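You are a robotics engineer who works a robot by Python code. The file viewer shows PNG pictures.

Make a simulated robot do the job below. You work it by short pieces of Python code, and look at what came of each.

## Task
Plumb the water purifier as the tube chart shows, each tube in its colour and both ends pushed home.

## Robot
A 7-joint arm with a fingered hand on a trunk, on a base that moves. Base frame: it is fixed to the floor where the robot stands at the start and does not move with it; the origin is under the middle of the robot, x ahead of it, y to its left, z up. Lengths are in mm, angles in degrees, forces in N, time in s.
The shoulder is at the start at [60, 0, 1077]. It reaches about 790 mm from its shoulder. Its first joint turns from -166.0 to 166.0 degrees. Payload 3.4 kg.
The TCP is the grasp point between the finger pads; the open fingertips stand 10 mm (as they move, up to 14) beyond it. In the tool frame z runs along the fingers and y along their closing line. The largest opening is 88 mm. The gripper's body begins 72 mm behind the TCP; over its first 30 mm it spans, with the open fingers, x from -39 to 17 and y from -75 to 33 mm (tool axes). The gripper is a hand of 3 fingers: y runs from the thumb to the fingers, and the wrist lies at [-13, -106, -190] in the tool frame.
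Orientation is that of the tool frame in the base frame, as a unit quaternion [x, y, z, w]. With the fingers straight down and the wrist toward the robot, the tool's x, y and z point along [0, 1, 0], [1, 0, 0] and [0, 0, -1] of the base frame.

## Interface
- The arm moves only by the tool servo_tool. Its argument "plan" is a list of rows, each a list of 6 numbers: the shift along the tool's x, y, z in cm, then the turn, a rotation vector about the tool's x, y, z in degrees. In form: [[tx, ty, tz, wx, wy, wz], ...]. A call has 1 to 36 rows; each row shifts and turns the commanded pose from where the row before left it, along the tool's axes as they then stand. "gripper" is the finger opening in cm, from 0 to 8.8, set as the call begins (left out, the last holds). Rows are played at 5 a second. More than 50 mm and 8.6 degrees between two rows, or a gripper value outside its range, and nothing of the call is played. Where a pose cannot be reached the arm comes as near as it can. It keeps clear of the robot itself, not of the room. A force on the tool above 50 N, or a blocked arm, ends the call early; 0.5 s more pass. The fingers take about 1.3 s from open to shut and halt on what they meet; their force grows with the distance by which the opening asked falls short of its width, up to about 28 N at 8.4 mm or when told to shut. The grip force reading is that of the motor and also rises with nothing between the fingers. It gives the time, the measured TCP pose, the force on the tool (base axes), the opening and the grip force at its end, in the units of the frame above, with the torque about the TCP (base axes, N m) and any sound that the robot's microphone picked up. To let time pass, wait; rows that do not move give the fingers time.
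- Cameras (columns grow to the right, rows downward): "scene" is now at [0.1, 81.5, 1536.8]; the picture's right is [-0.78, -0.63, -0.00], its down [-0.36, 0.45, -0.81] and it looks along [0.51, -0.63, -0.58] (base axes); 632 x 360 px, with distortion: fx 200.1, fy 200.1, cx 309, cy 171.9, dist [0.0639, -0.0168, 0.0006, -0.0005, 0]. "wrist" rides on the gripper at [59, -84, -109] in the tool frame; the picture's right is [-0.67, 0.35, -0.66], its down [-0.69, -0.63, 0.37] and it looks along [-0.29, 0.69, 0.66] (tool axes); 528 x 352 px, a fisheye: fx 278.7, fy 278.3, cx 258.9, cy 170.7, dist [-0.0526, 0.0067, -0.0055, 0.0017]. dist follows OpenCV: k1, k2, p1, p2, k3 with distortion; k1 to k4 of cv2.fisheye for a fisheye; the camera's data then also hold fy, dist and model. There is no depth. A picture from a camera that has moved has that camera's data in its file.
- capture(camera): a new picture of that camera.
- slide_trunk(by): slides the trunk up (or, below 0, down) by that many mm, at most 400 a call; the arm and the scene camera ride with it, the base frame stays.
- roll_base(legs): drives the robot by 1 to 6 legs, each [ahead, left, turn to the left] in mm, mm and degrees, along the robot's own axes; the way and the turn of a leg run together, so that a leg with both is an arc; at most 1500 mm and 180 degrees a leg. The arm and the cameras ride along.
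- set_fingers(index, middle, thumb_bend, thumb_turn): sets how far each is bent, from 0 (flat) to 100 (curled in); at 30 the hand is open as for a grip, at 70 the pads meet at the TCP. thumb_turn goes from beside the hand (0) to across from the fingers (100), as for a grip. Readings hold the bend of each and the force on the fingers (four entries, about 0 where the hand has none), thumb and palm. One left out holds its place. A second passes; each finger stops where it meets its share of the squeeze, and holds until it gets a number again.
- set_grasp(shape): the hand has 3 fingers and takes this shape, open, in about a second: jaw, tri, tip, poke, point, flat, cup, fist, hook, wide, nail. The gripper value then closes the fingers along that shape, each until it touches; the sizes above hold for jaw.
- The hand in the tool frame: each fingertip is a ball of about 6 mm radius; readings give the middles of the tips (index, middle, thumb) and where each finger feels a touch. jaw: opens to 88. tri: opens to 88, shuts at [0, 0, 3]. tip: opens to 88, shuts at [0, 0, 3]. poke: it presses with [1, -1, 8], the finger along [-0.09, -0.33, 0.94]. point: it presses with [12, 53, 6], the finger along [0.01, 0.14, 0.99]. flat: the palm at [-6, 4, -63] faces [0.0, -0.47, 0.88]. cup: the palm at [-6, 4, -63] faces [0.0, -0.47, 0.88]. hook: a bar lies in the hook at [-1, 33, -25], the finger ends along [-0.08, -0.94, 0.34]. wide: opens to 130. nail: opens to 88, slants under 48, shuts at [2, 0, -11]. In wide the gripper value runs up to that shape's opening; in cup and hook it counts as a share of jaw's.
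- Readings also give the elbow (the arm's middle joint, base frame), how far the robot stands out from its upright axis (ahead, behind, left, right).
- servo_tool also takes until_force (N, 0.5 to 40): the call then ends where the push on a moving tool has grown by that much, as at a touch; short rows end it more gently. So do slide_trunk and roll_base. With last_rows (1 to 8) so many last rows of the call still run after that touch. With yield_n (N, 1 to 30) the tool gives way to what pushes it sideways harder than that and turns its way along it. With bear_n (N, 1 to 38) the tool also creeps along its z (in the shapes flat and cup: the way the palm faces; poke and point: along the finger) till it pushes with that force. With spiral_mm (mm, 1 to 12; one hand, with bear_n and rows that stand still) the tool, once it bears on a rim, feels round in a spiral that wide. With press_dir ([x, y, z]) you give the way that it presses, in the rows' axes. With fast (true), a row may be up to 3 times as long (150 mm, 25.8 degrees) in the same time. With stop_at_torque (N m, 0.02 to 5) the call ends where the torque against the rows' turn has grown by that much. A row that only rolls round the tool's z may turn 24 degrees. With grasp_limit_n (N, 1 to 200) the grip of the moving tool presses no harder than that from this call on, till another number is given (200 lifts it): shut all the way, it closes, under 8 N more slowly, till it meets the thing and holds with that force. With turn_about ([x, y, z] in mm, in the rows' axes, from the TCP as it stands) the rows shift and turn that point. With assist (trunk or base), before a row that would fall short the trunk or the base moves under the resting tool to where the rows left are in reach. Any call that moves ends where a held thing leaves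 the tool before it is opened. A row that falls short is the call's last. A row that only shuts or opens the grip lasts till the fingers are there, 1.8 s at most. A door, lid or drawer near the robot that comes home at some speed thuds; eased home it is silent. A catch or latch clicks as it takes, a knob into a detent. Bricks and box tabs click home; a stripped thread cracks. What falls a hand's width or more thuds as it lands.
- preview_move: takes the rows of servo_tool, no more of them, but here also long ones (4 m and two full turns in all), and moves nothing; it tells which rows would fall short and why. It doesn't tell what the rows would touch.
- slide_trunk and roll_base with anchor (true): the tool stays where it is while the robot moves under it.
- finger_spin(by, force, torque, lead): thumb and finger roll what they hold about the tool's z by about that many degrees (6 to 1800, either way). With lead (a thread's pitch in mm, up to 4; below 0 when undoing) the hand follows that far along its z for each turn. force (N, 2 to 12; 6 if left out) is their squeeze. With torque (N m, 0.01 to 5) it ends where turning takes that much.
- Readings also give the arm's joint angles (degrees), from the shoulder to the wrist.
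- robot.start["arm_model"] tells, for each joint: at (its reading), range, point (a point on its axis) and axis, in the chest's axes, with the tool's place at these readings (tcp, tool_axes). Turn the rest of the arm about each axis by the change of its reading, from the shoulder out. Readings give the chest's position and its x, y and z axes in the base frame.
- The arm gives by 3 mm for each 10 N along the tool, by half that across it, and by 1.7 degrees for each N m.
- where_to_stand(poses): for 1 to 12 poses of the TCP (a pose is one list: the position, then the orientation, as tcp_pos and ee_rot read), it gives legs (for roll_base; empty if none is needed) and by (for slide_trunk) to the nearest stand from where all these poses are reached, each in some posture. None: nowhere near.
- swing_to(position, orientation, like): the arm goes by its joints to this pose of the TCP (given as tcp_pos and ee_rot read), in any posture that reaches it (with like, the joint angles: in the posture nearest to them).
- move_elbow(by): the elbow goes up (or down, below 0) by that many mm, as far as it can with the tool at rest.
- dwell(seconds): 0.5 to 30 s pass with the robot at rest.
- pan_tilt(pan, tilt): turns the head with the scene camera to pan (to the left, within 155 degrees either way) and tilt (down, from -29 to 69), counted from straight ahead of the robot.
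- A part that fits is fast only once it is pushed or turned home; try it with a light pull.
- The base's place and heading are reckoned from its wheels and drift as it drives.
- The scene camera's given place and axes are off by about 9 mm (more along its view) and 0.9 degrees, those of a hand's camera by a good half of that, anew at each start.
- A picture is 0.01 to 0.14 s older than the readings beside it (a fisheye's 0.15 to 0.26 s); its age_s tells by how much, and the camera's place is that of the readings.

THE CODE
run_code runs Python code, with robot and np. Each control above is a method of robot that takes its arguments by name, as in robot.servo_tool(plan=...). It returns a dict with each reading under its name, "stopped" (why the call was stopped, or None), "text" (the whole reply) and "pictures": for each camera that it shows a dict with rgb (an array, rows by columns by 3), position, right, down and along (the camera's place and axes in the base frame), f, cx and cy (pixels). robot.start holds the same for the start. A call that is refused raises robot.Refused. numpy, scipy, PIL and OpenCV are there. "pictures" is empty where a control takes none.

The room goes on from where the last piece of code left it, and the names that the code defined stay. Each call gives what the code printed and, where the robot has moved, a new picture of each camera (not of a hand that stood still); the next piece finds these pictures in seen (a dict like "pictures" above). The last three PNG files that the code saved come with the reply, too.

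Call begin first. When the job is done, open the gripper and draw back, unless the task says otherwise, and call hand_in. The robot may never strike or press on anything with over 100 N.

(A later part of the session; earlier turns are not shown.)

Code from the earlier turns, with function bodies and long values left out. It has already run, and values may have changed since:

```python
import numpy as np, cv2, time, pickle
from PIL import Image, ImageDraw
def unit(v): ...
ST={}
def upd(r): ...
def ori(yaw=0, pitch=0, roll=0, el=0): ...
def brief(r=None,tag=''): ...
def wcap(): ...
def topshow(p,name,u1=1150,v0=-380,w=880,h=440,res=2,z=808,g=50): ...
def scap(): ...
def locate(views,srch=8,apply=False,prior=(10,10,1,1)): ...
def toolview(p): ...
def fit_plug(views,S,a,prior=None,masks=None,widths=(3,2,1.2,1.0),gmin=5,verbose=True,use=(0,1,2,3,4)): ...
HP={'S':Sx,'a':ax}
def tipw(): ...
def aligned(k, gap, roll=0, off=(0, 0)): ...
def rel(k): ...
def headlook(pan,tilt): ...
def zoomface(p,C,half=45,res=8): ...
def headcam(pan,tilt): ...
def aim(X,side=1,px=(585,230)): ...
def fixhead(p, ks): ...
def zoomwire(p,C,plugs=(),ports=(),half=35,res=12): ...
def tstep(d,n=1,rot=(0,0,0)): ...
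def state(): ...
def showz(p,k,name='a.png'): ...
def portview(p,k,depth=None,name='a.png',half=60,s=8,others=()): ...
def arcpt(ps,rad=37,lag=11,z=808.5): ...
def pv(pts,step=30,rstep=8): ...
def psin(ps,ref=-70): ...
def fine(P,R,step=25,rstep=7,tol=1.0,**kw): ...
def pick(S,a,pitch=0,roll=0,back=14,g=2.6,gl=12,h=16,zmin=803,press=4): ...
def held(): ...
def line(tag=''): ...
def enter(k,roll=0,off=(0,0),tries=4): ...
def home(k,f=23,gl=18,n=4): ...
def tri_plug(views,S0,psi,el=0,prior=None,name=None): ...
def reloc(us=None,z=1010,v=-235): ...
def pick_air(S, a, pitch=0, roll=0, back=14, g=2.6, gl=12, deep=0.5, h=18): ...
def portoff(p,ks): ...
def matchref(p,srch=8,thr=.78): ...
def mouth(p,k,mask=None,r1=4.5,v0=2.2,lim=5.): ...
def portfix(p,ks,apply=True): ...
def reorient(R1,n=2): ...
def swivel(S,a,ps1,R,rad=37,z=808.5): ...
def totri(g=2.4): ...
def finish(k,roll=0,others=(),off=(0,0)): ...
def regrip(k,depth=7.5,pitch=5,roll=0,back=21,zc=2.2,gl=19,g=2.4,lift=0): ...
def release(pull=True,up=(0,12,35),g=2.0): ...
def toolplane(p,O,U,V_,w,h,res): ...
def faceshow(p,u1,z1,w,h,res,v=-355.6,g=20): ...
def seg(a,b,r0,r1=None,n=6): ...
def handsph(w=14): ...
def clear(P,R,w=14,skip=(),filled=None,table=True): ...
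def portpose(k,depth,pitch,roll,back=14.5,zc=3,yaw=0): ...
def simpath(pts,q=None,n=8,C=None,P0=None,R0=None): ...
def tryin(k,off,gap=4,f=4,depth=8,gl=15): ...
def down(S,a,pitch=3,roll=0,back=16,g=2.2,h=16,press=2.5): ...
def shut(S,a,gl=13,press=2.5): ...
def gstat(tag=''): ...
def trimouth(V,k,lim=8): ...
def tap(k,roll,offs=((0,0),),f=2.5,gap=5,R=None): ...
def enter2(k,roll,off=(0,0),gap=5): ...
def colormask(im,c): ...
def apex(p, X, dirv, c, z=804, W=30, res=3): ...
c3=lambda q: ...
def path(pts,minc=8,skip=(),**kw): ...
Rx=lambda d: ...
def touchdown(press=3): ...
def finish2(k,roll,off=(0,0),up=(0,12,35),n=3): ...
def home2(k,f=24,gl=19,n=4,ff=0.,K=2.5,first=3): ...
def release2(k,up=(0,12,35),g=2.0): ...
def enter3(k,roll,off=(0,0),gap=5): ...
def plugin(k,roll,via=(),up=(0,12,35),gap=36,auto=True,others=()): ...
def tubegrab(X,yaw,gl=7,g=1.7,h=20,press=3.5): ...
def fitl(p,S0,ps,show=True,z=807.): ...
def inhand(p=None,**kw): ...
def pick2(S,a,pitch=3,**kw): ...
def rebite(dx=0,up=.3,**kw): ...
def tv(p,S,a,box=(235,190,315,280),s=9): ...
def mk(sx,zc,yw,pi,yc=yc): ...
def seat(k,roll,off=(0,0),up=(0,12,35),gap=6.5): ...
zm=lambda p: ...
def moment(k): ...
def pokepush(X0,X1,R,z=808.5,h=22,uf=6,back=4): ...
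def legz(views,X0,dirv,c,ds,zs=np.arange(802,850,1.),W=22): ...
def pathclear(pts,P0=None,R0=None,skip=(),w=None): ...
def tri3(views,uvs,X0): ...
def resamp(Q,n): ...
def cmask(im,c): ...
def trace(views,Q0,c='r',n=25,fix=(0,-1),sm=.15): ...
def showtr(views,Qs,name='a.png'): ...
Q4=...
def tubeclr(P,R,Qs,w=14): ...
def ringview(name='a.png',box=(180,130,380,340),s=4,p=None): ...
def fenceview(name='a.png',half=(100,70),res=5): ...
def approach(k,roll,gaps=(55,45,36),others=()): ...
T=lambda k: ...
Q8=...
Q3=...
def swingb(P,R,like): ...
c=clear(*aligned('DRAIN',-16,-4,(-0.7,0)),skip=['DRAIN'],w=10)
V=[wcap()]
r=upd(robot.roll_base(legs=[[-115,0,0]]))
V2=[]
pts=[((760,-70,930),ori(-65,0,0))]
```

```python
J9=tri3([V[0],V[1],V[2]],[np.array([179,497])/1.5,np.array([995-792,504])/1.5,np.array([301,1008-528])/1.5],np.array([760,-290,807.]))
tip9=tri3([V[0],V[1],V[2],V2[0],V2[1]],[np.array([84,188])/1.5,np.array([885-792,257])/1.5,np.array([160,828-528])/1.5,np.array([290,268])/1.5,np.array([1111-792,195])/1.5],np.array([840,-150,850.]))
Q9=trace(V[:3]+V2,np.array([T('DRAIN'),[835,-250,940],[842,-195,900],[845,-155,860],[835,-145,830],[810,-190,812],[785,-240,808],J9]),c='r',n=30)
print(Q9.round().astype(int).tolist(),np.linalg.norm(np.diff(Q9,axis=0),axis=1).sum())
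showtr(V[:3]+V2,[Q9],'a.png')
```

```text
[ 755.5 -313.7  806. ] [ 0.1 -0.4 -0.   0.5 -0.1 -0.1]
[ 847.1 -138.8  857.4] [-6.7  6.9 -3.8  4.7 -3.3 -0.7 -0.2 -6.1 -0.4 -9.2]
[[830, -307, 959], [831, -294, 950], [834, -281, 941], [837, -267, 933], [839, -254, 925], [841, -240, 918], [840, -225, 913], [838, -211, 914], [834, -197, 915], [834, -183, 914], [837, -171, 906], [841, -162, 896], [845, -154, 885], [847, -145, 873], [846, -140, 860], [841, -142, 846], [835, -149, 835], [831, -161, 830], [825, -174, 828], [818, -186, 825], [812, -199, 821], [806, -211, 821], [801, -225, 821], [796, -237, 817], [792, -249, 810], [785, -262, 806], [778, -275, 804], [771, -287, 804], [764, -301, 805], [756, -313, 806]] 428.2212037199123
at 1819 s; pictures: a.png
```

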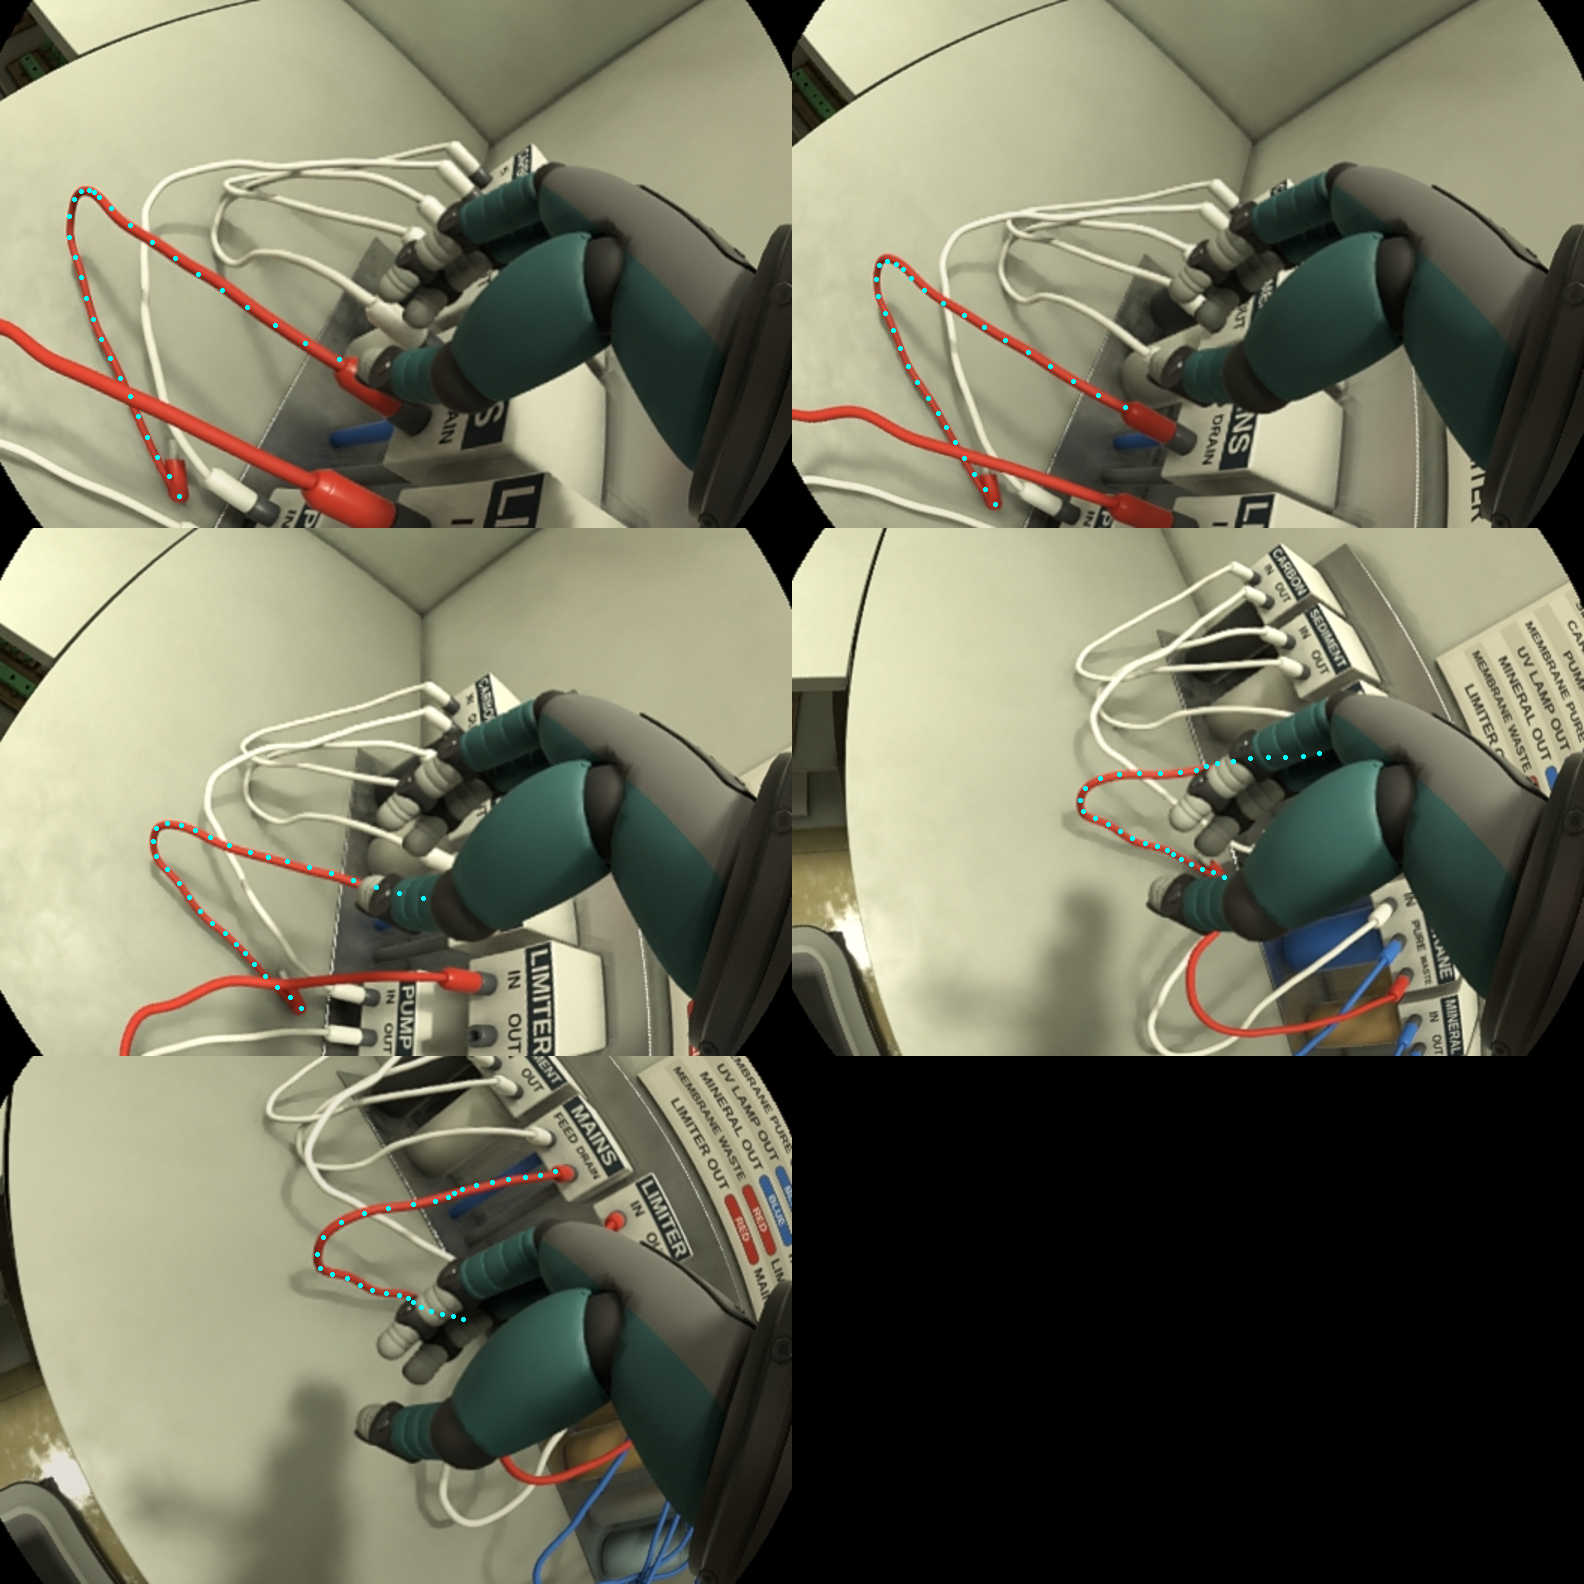

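```python
Q9u=Q9[:15];QA=np.vstack([resamp(Q,50) for Q in (Q9u,Q3,Q4,Q8)]);QN=np.repeat(['9','3','4','8'],50)
SPH={w:handsph(w) for w in (6,26)}
def tclr(P,R,w=26,QA=QA):
    Ss,T_=SPH[w];X_=Ss[:,:3]@R.T+P;D=np.linalg.norm(X_[:,None]-QA[None],axis=2)-Ss[:,3:4]-3.2;i,j=np.unravel_index(D.argmin(),D.shape)
    tb=(X_[:,2]-Ss[:,3]-800);m=np.isin(T_,['palm','wrist','j6','cam'])
    return round(float(D[i,j]),1),str(T_[i]),str(QN[j]),round(float(tb[m].min()),1),round(float(tb[~m].min()),1)
res=[]
for i in (17,18,19,20,21):
    t=unit(Q9[i+1]-Q9[i-1])
    for yw in range(-90,-9,10):
        for pt in range(-20,51,10):
            for rl in range(-40,11,10):
                R=ori(yw,pt,rl);ang=np.degrees(np.arccos(-R[:,0]@t))
                if ang>55:continue
                P=Q9[i]+R[:,2]*9
                c=tclr(P,R)
                if c[3]>12 and c[4]>0:res.append((c[0],i,yw,pt,rl,round(ang),c[1:],P.round().tolist()))
res.sort(key=lambda r:-r[0])
for r_ in res[:25]:print(r_)
```

```text
(12.3, 18, -90, -20, -40, 49, ('finger', '3', 36.8, 0.2), [828.0, -180.0, 822.0])
(11.6, 17, -80, -20, -30, 46, ('finger', '9', 53.8, 3.6), [834.0, -165.0, 823.0])
(10.9, 17, -70, -20, -40, 33, ('finger', '9', 38.7, 2.0), [835.0, -165.0, 823.0])
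(10.7, 17, -60, -20, -40, 24, ('finger', '9', 38.7, 2.0), [836.0, -164.0, 823.0])
(10.5, 17, -80, -20, -40, 43, ('finger', '9', 38.7, 2.0), [834.0, -166.0, 823.0])
(10.3, 18, -80, -20, -40, 40, ('finger', '3', 36.8, 0.2), [829.0, -179.0, 822.0])
(10.2, 17, -70, -20, -30, 36, ('finger', '3', 53.8, 3.6), [835.0, -164.0, 823.0])
(10.0, 17, -90, -20, -40, 53, ('finger', '9', 38.7, 2.0), [834.0, -167.0, 823.0])
(9.8, 17, -50, -20, -40, 14, ('finger', '9', 38.7, 2.0), [836.0, -163.0, 823.0])
(9.3, 17, -60, -20, -30, 26, ('finger', '3', 53.8, 3.6), [835.0, -163.0, 823.0])
(9.3, 18, -90, -20, -30, 52, ('finger', '3', 52.0, 1.8), [828.0, -178.0, 821.0])
(9.3, 18, -70, -20, -40, 30, ('finger', '3', 36.8, 0.2), [830.0, -178.0, 822.0])
(8.8, 18, -60, -20, -40, 21, ('finger', '3', 36.8, 0.2), [830.0, -177.0, 822.0])
(7.2, 18, -50, -20, -40, 11, ('finger', '3', 36.8, 0.2), [831.0, -176.0, 822.0])
(6.7, 17, -80, -20, -20, 49, ('finger', '3', 68.1, 5.8), [834.0, -163.0, 822.0])
(6.6, 17, -50, -20, -30, 17, ('finger', '3', 53.8, 3.6), [836.0, -162.0, 823.0])
(6.6, 18, -80, -20, -30, 43, ('finger', '3', 52.0, 1.8), [829.0, -178.0, 821.0])
(5.6, 17, -50, -10, -40, 22, ('finger', '9', 34.7, 1.6), [835.0, -165.0, 823.0])
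(5.1, 17, -60, -10, -40, 31, ('finger', '9', 34.7, 1.6), [835.0, -165.0, 823.0])
(4.9, 18, -80, -10, -30, 48, ('finger', '3', 57.8, 1.3), [827.0, -178.0, 820.0])
(4.7, 17, -40, -10, -40, 13, ('finger', '9', 34.7, 1.6), [836.0, -164.0, 823.0])
(4.7, 18, -70, -20, -30, 33, ('finger', '3', 52.0, 1.8), [829.0, -177.0, 821.0])
(4.6, 17, -70, -10, -40, 41, ('finger', '9', 34.7, 1.6), [834.0, -166.0, 823.0])
(4.4, 21, -10, 50, 0, 52, ('finger', '3', 16.8, 1.4), [805.0, -218.0, 815.0])
(4.3, 17, -60, -10, -30, 33, ('finger', '9', 59.6, 3.1), [834.0, -164.0, 822.0])
at 1819 s; pictures: none, as the robot has not moved
```

```python
Rg=ori(-68,-20,-32);Pg=Q9[18]+Rg[:,2]*3
for d in (0,15,30,45,70):print(d,tclr(Pg-Rg[:,2]*d,Rg))
pts=[(Pg-Rg[:,2]*80+[0,15,0],Rg)]
ok=pv(pts+[(Pg,Rg)])
V3=[]
if ok:
    path(pts,step=20,hold=1,minc=8,gripper=2.6);V3.append(wcap())
    path([(Pg-Rg[:,2]*40,Rg)],step=15,hold=1,minc=8);V3.append(wcap())
    showtr(V3,[Q9],'a.png')
```

```text
0 (8.7, 'finger', '3', 53.8, 6.2)
15 (16.7, 'finger', '9', 65.8, 18.2)
30 (13.8, 'finger', '9', 77.8, 30.1)
45 (14.1, 'finger', '9', 89.7, 42.1)
70 (19.0, 'finger', '8', 109.6, 62.0)
every row is in reach
clr (99,) path err 2.2 t 1821.1 P [ 785.3 -135.1  888.1] ypr [-68.  -19.9 -32.1] F [ 0.5  0.8 -0.1] w 24.6 ff 0.1 q [-13, 44, -9, 126, -34, -66, 29] Cz 1116  
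clr (np.float64(85.7), 'table', 'body') path err 2.6 t 1822.3 P [ 807.1 -159.7  856.4] ypr [-67.9 -20.  -32. ] F [-0.4  0.1 -1.1] w 24.6 ff 0.0 q [-14, 53, -6, 116, -30, -64, 28] Cz 1116
at 1822 s; pictures: scene, wrist, a.png
```

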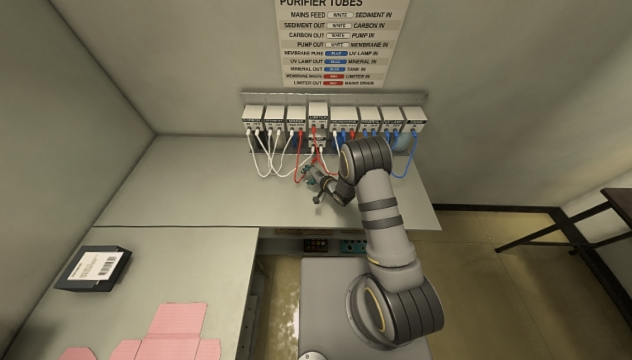

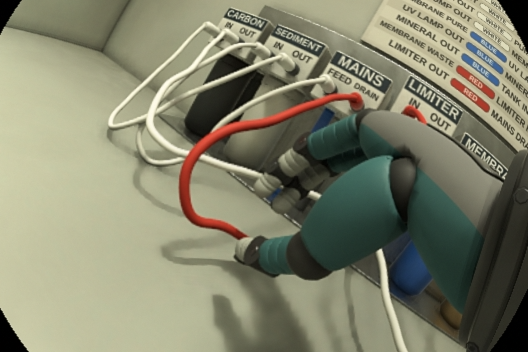

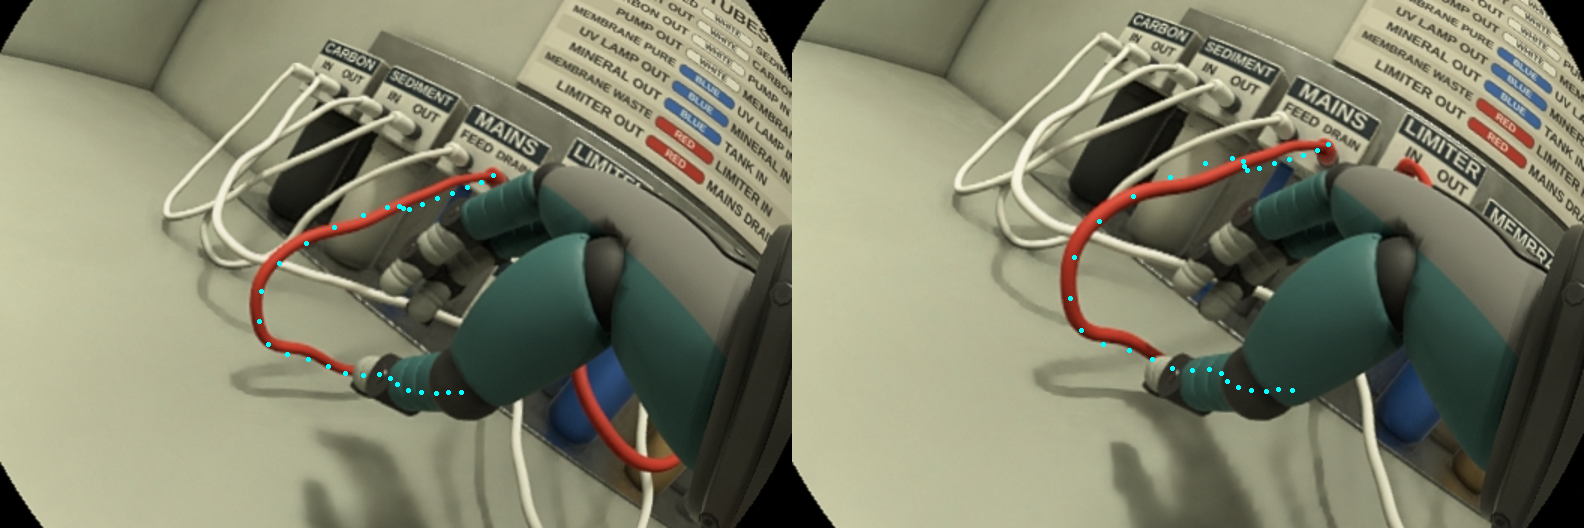

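```python
Q9=trace(V[:3]+V2+V3+V3,Q9,c='r',n=30,sm=.4)
print(Q9[13:23].round().astype(int).tolist())
Qr=resamp(Q9,200);i=np.argmin(np.abs(Qr[100:,1]+176))+100;X=Qr[i];print(X,unit(Qr[i+5]-Qr[i-5]))
QA=np.vstack([resamp(Q,50) for Q in (Q9[:15],Q3,Q4,Q8)])
Pg=X+Rg[:,2]*3+Rg[:,1]*1.5;print(Pg,tclr(Pg,Rg,QA=QA))
path([(Pg-Rg[:,2]*18,Rg),(Pg,Rg)],step=5,hold=2,minc=5,until_force=3)
p=wcap();showtr([V3[1],p],[Q9],'a.png');ringview('b.png',p=p)
```

```text
[[847, -148, 880], [848, -142, 870], [846, -139, 858], [842, -141, 847], [836, -147, 838], [831, -157, 835], [826, -169, 833], [820, -181, 830], [814, -193, 825], [808, -207, 822]]
[ 821.93 -176.81  830.95] [-0.42 -0.87 -0.27]
[ 823.92 -178.99  829.35] (8.4, 'finger', '3', 57.5, 9.9)
clr (np.float64(57.5), 'table', 'body') path err 2.0 t 1824.4 P [ 823.  -180.3  830.6] ypr [-67.9 -20.  -32. ] F [-0.5 -0.1 -1.3] w 24.6 ff 0.1 q [-15, 60, -5, 108, -29, -62, 28] Cz 1116
at 1824 s; pictures: scene, wrist, a.png, b.png
```

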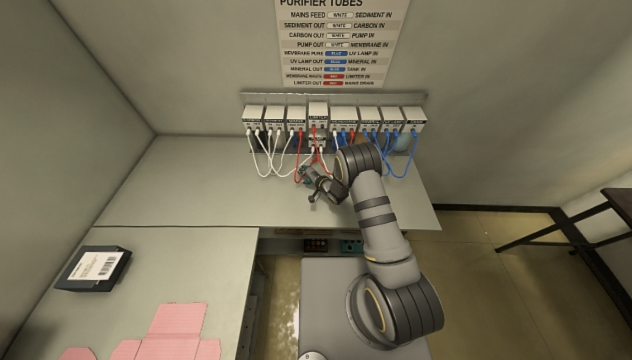

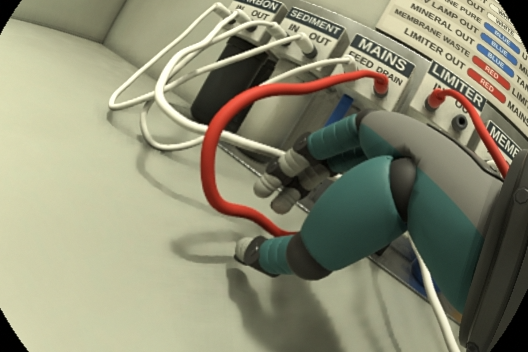

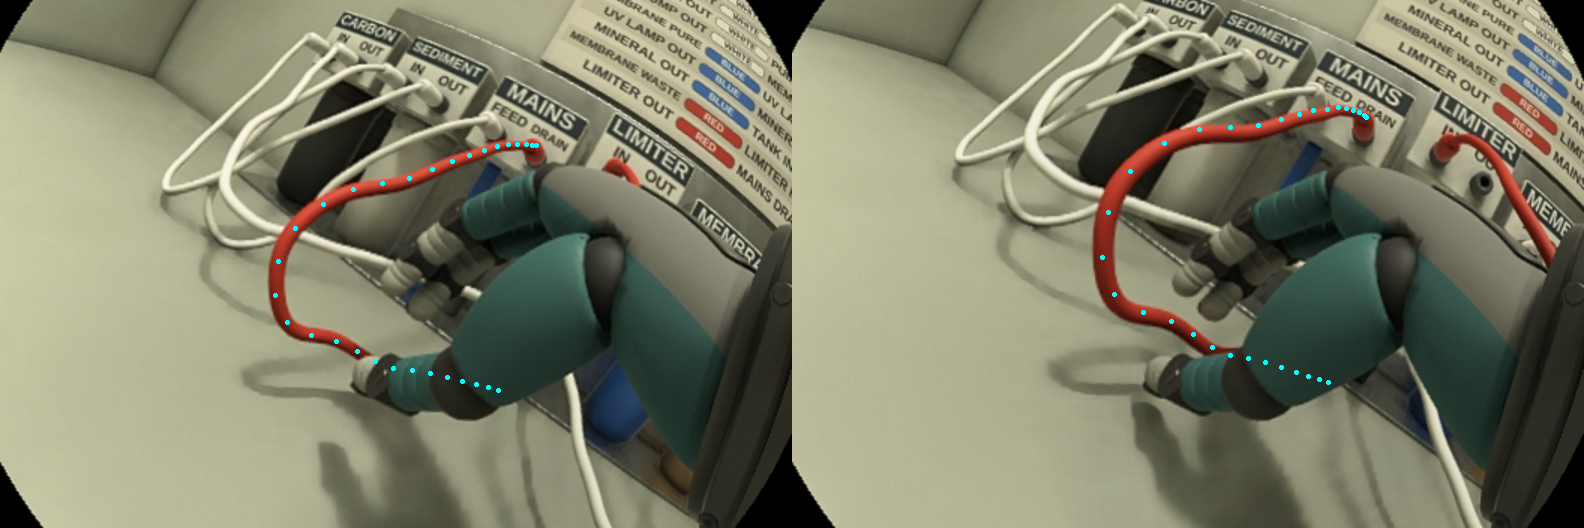

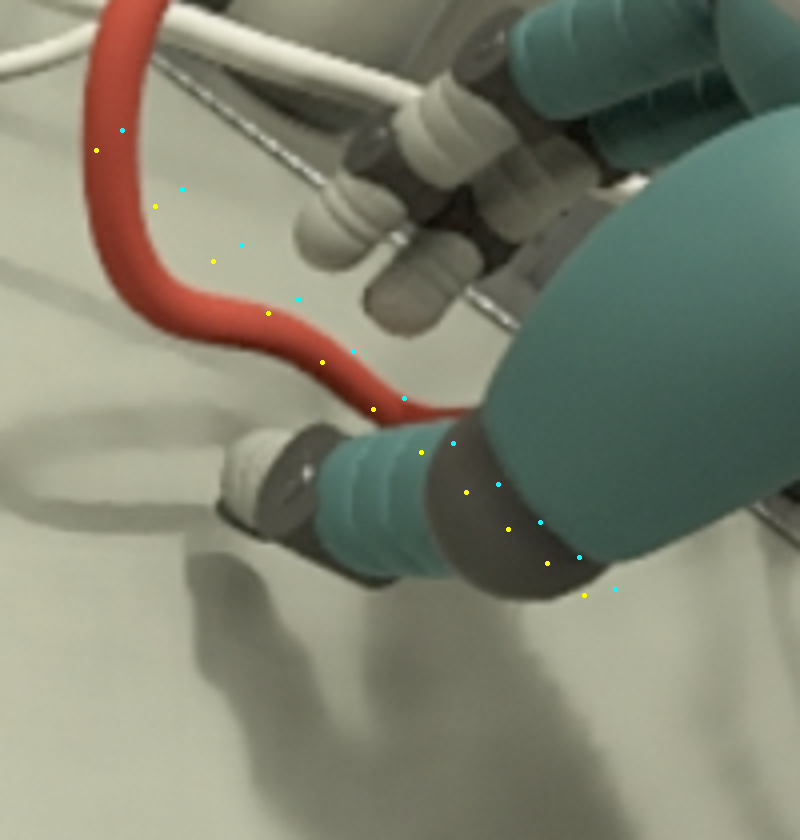

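```python
print(((Qr[i-20:i+21:5]-ST['P'])@ST['R']).round(1).tolist())
r=upd(robot.servo_tool(plan=[[0,0,.2,0,0,0]]+[[0]*6]))
r=upd(robot.servo_tool(plan=[[0]*6]*3,gripper=0,grasp_limit_n=6));brief(r,'shut');gstat()
ringview('b.png')
```

```text
[[36.9, -17.0, -14.3], [27.9, -16.8, -9.7], [18.7, -12.8, -7.0], [10.1, -7.2, -4.8], [1.1, -2.8, -2.0], [-8.0, 1.2, 1.2], [-17.1, 5.2, 4.4], [-25.9, 10.0, 7.4], [-34.3, 15.5, 10.0]]
shut t 1827.7 P [ 824.2 -180.5  828.8] ypr [-67.9 -20.  -32. ] F [ 0.2 -0.3  0. ] w 0.0 ff 5.8 q [-15, 60, -5, 107, -28, -62, 28] Cz 1116  
 w 0.0 tips [[9.3, 1.8, 4.0], [-6.8, 6.4, 4.3], [0.3, -8.2, 3.9]] dz [] ff [0.0, 0.0] 0.0
at 1828 s; pictures: scene, wrist, b.png
```

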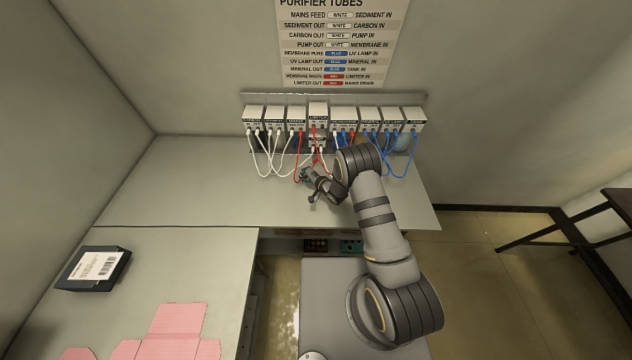

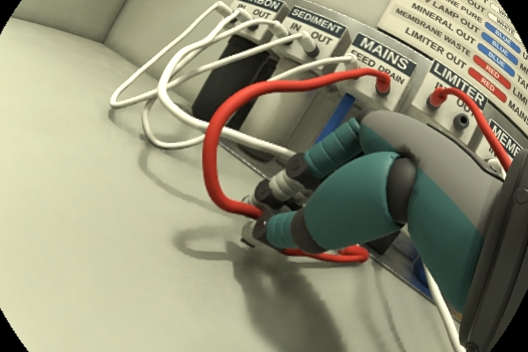

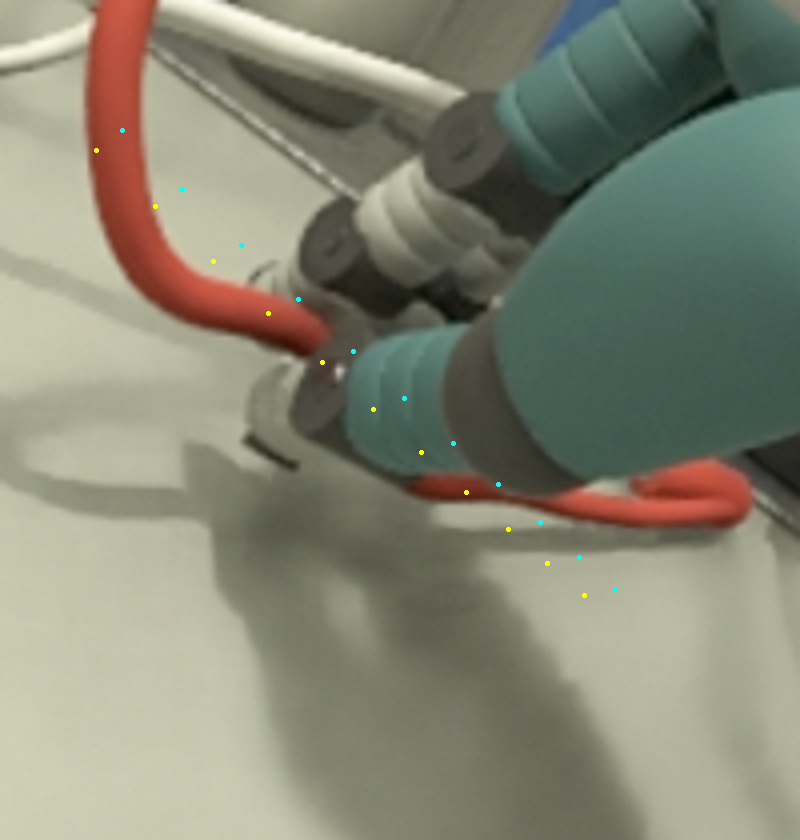

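```python
ims=[]
for P,a_ in [((818,-140,824),(-85,-12,-20)),((805,-118,818),(-108,-4,-6))]:
    if not pv([(P,ori(*a_))]):break
    path([(P,ori(*a_))],step=5,rstep=2.5,hold=2,until_force=4,minc=5);gstat();p=wcap();ims.append(p)
    if ST['r']['stopped']:break
showtr(ims,[],'a.png');topshow(p,'b.png',u1=900,v0=-300,w=340,h=300,res=3,z=805,g=20)
```

```text
every row is in reach
clr (np.float64(59.9), 'table', 'body') path err 1.9 t 1833.1 P [ 818.2 -138.3  824.8] ypr [-85.3 -12.3 -19.8] F [-0.3 -1.1  0.5] w 0.0 ff 5.4 q [-28, 50, -4, 120, 10, -47, 15] Cz 1116  
 w 0.0 tips [[8.0, 2.1, 3.9], [-6.8, 6.4, 4.3], [0.3, -8.2, 3.9]] dz [] ff [0.1, 0.0] 0.0
every row is in reach
clr (np.float64(70.8), 'table', 'body') path err 2.0 t 1836.3 P [ 804.8 -119.9  817.2] ypr [-107.9   -4.    -6.2] F [-0.5 -1.8  0.5] w 0.0 ff 6.3 q [-46, 47, -14, 113, 74, -25, -18] Cz 1116  
 w 0.0 tips [[8.0, 2.1, 3.9], [-6.8, 6.4, 4.3], [0.3, -8.2, 3.9]] dz [] ff [0.0, 0.0] 0.1
at 1837 s; pictures: scene, wrist, a.png, b.png
```

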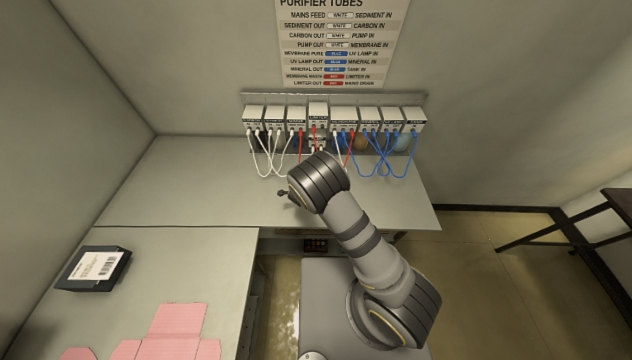

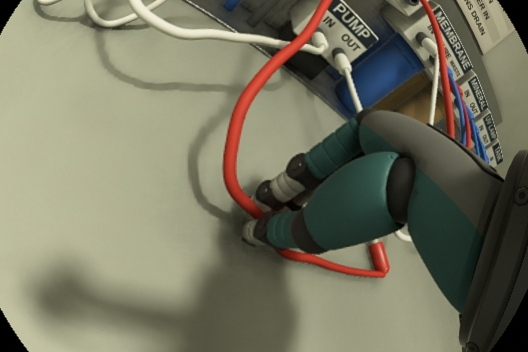

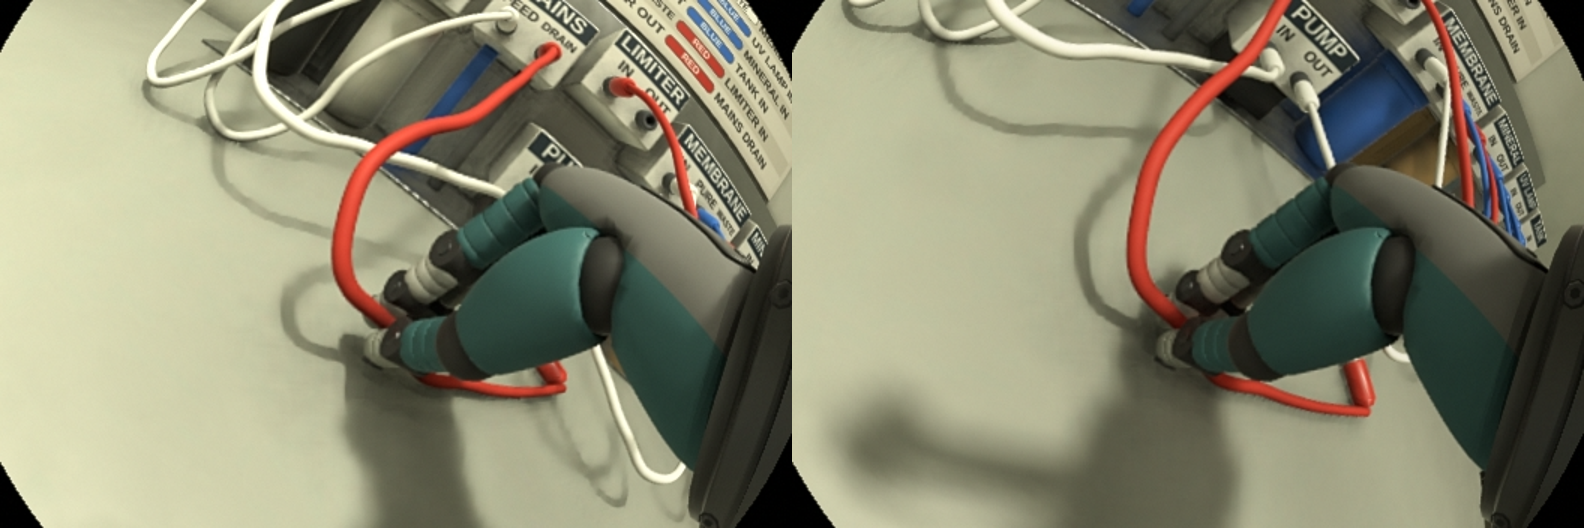

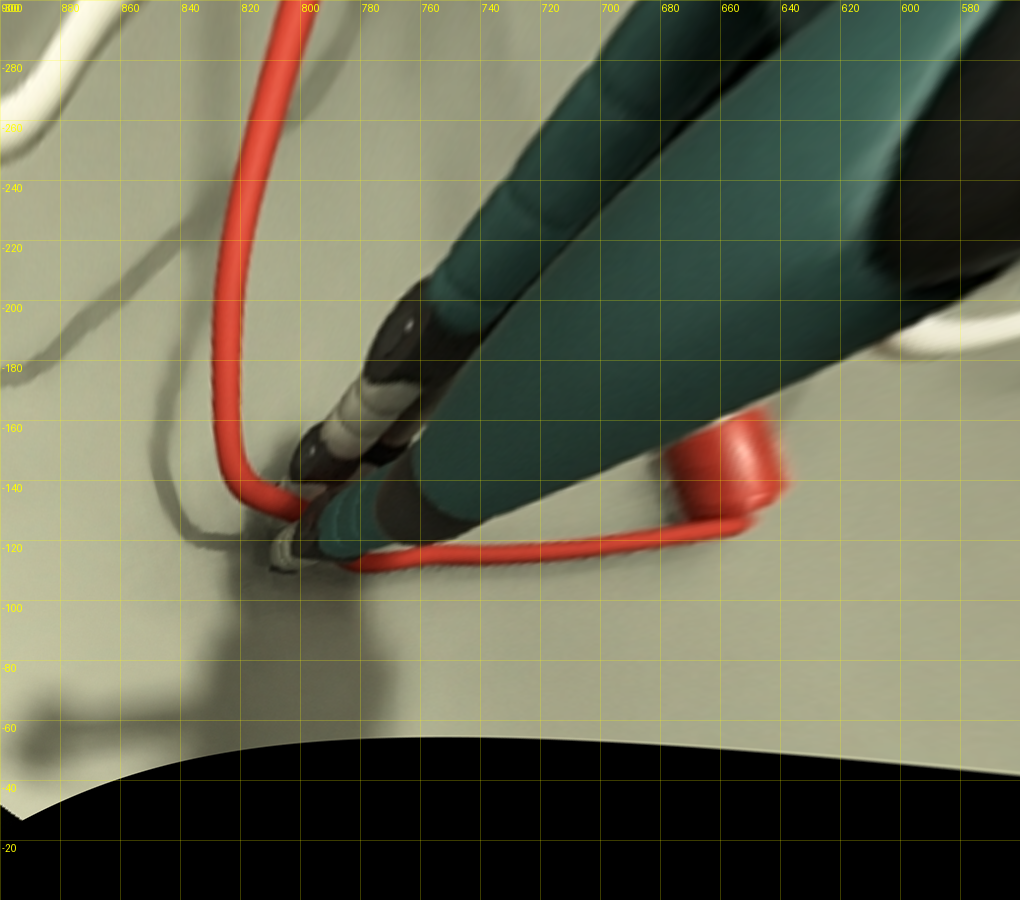

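```python
pts=[((795,-112,825),ori(-125,0,0)),((775,-88,885),ori(-128,5,0))]
if pv(pts):path(pts,step=6,rstep=2.5,hold=4,until_force=4,minc=5)
gstat();p=wcap();Image.fromarray(p['rgb']).resize((1056,704),Image.BICUBIC).save('a.png')
```

```text
every row is in reach
clr (np.float64(71.4), 'table', 'body') path err 1.6 t 1841.8 P [775.9 -86.8 885.5] ypr [-127.8    5.3    0.1] F [ 0.8 -1.   0.7] w 0.0 ff 5.7 q [-36, 34, -2, 111, 123, -44, -62] Cz 1116  
 w 0.0 tips [[8.0, 2.1, 3.9], [-6.8, 6.4, 4.3], [0.3, -8.2, 3.9]] dz [] ff [0.0, 0.0] 0.0
at 1842 s; pictures: scene, wrist, a.png
```

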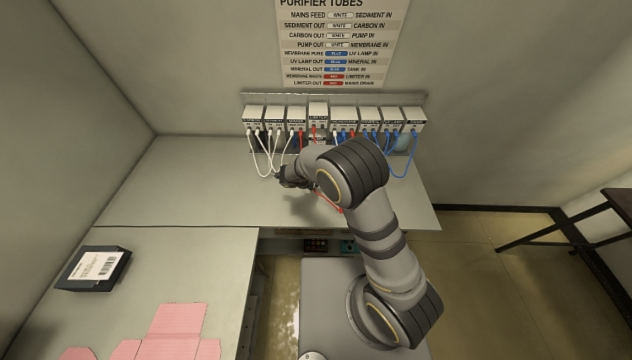

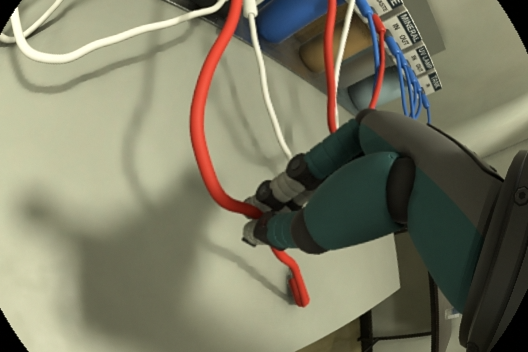

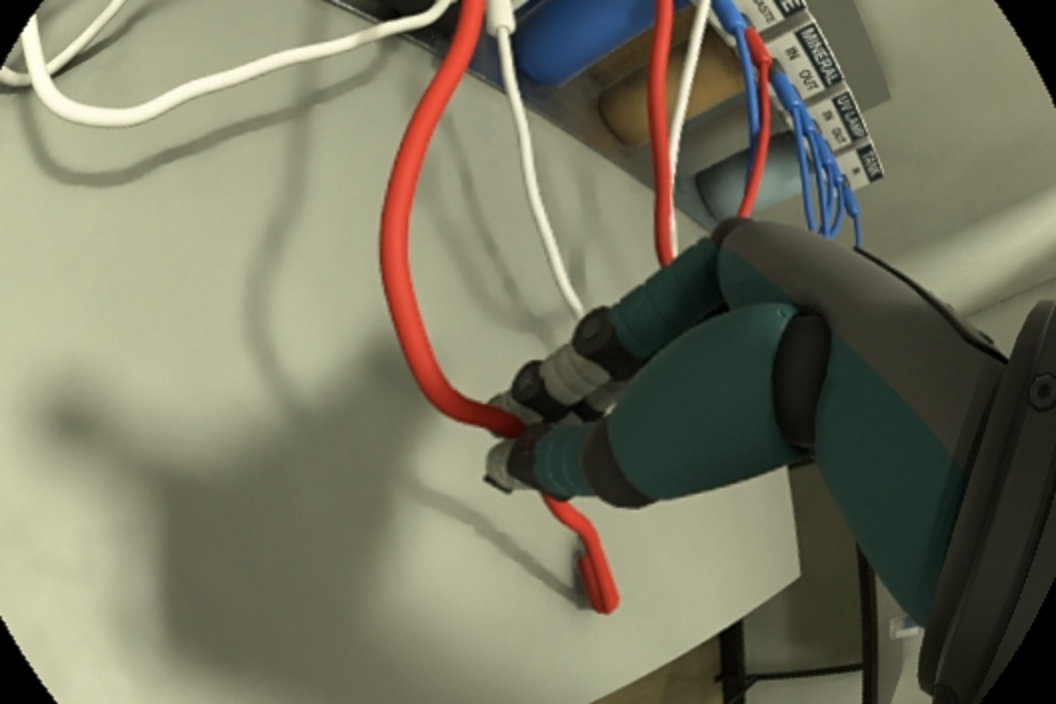

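```python
pts=[((768,-82,945),ori(-124,15,0))]
if pv(pts):path(pts,step=8,rstep=2.5,hold=5,until_force=4,minc=5)
gstat();p=wcap();Image.fromarray(p['rgb']).resize((1056,704),Image.BICUBIC).save('a.png')
s=scap();Image.fromarray(s['rgb']).crop((200,90,460,270)).resize((1040,720),Image.BICUBIC).save('b.png')
```

```text
every row is in reach
clr (99,) path err 2.1 t 1845.4 P [767.2 -83.5 943.9] ypr [-124.    14.9    0.1] F [ 0.3  0.2 -0.5] w 0.0 ff 5.9 q [-34, 28, 2, 107, 129, -57, -80] Cz 1116  
 w 0.0 tips [[8.0, 2.1, 3.9], [-6.8, 6.4, 4.3], [0.3, -8.2, 3.9]] dz [] ff [0.0, 0.0] 0.1
at 1845 s; pictures: scene, wrist, a.png, b.png
```

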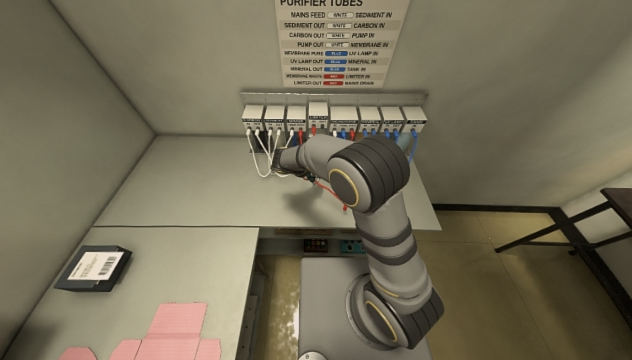

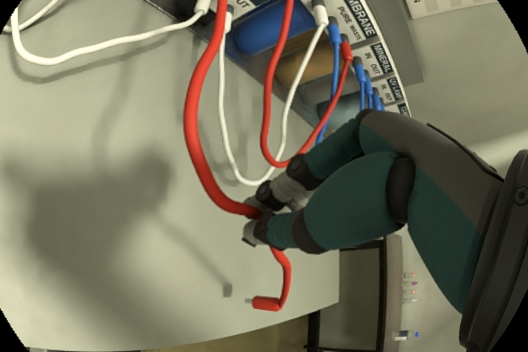

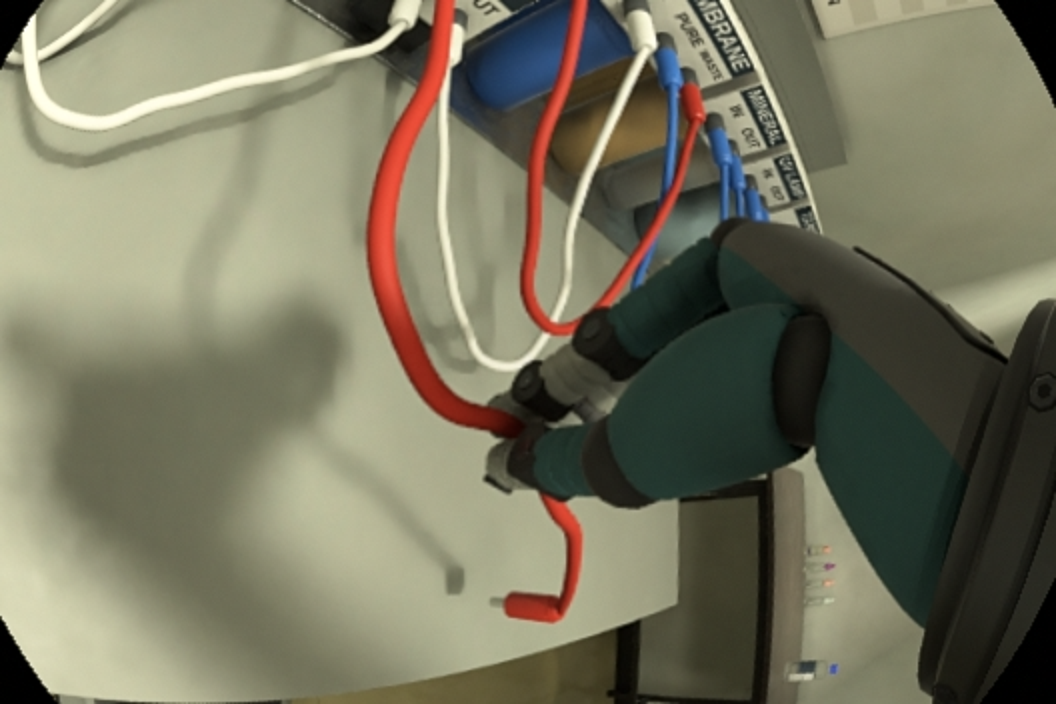

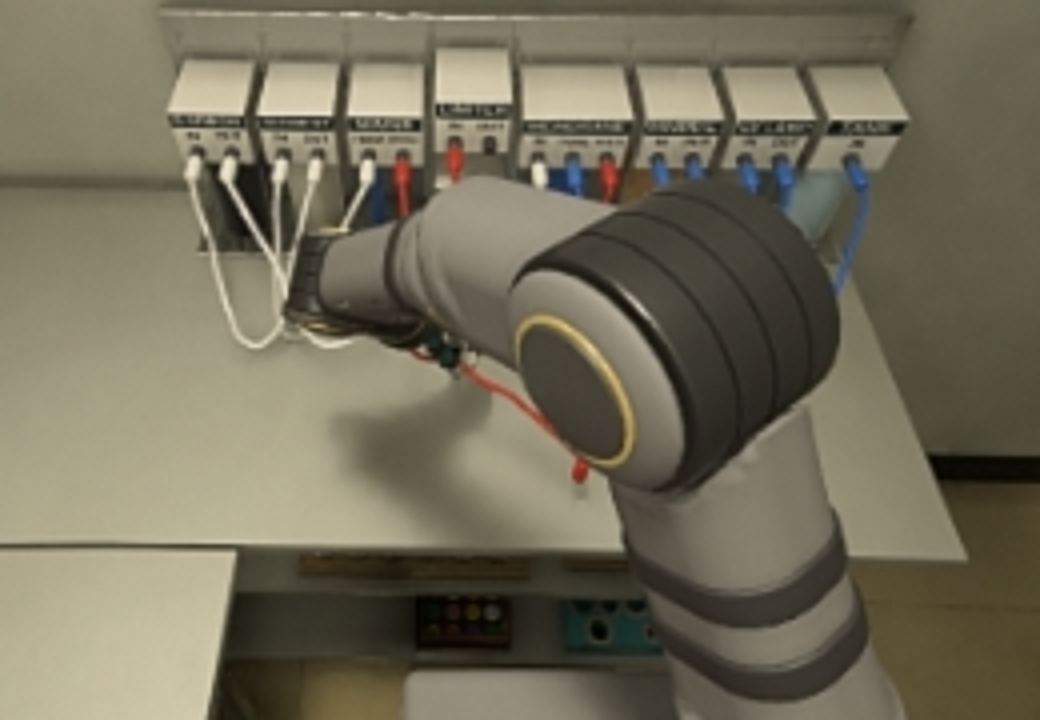

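```python
pts=[((745,-82,935),ori(-118,15,0)),((752,-85,915),ori(-118,13,0)),((790,-103,885),ori(-118,8,0)),((820,-118,850),ori(-118,3,0)),((826,-121,820),ori(-118,0,0))]
print(tclr(np.array([826,-121,812.]),ori(-118,0,0),QA=np.vstack([resamp(Q,50) for Q in (Q3,Q3,Q4,Q8)])))
if pv(pts):path(pts,step=6,rstep=2.5,hold=2,until_force=4,minc=5)
gstat();p=wcap();Image.fromarray(p['rgb']).resize((1056,704),Image.BICUBIC).save('a.png')
topshow(p,'b.png',u1=900,v0=-220,w=340,h=260,res=3,z=805,g=20)
```

```text
(48.1, 'finger', '9', 64.0, 2.0)
every row is in reach
clr (np.float64(72.0), 'table', 'body') path err 1.1 t 1853.1 P [ 826.  -120.8  821.1] ypr [-118.1   -0.    -0.4] F [ 0.1 -0.6  0.8] w 0.0 ff 5.4 q [-40, 49, -4, 101, 112, -34, -53] Cz 1115  
 w 0.0 tips [[8.0, 2.1, 3.9], [-6.8, 6.4, 4.3], [0.3, -8.2, 3.9]] dz [] ff [0.0, 0.0] 0.0
at 1853 s; pictures: scene, wrist, a.png, b.png
```

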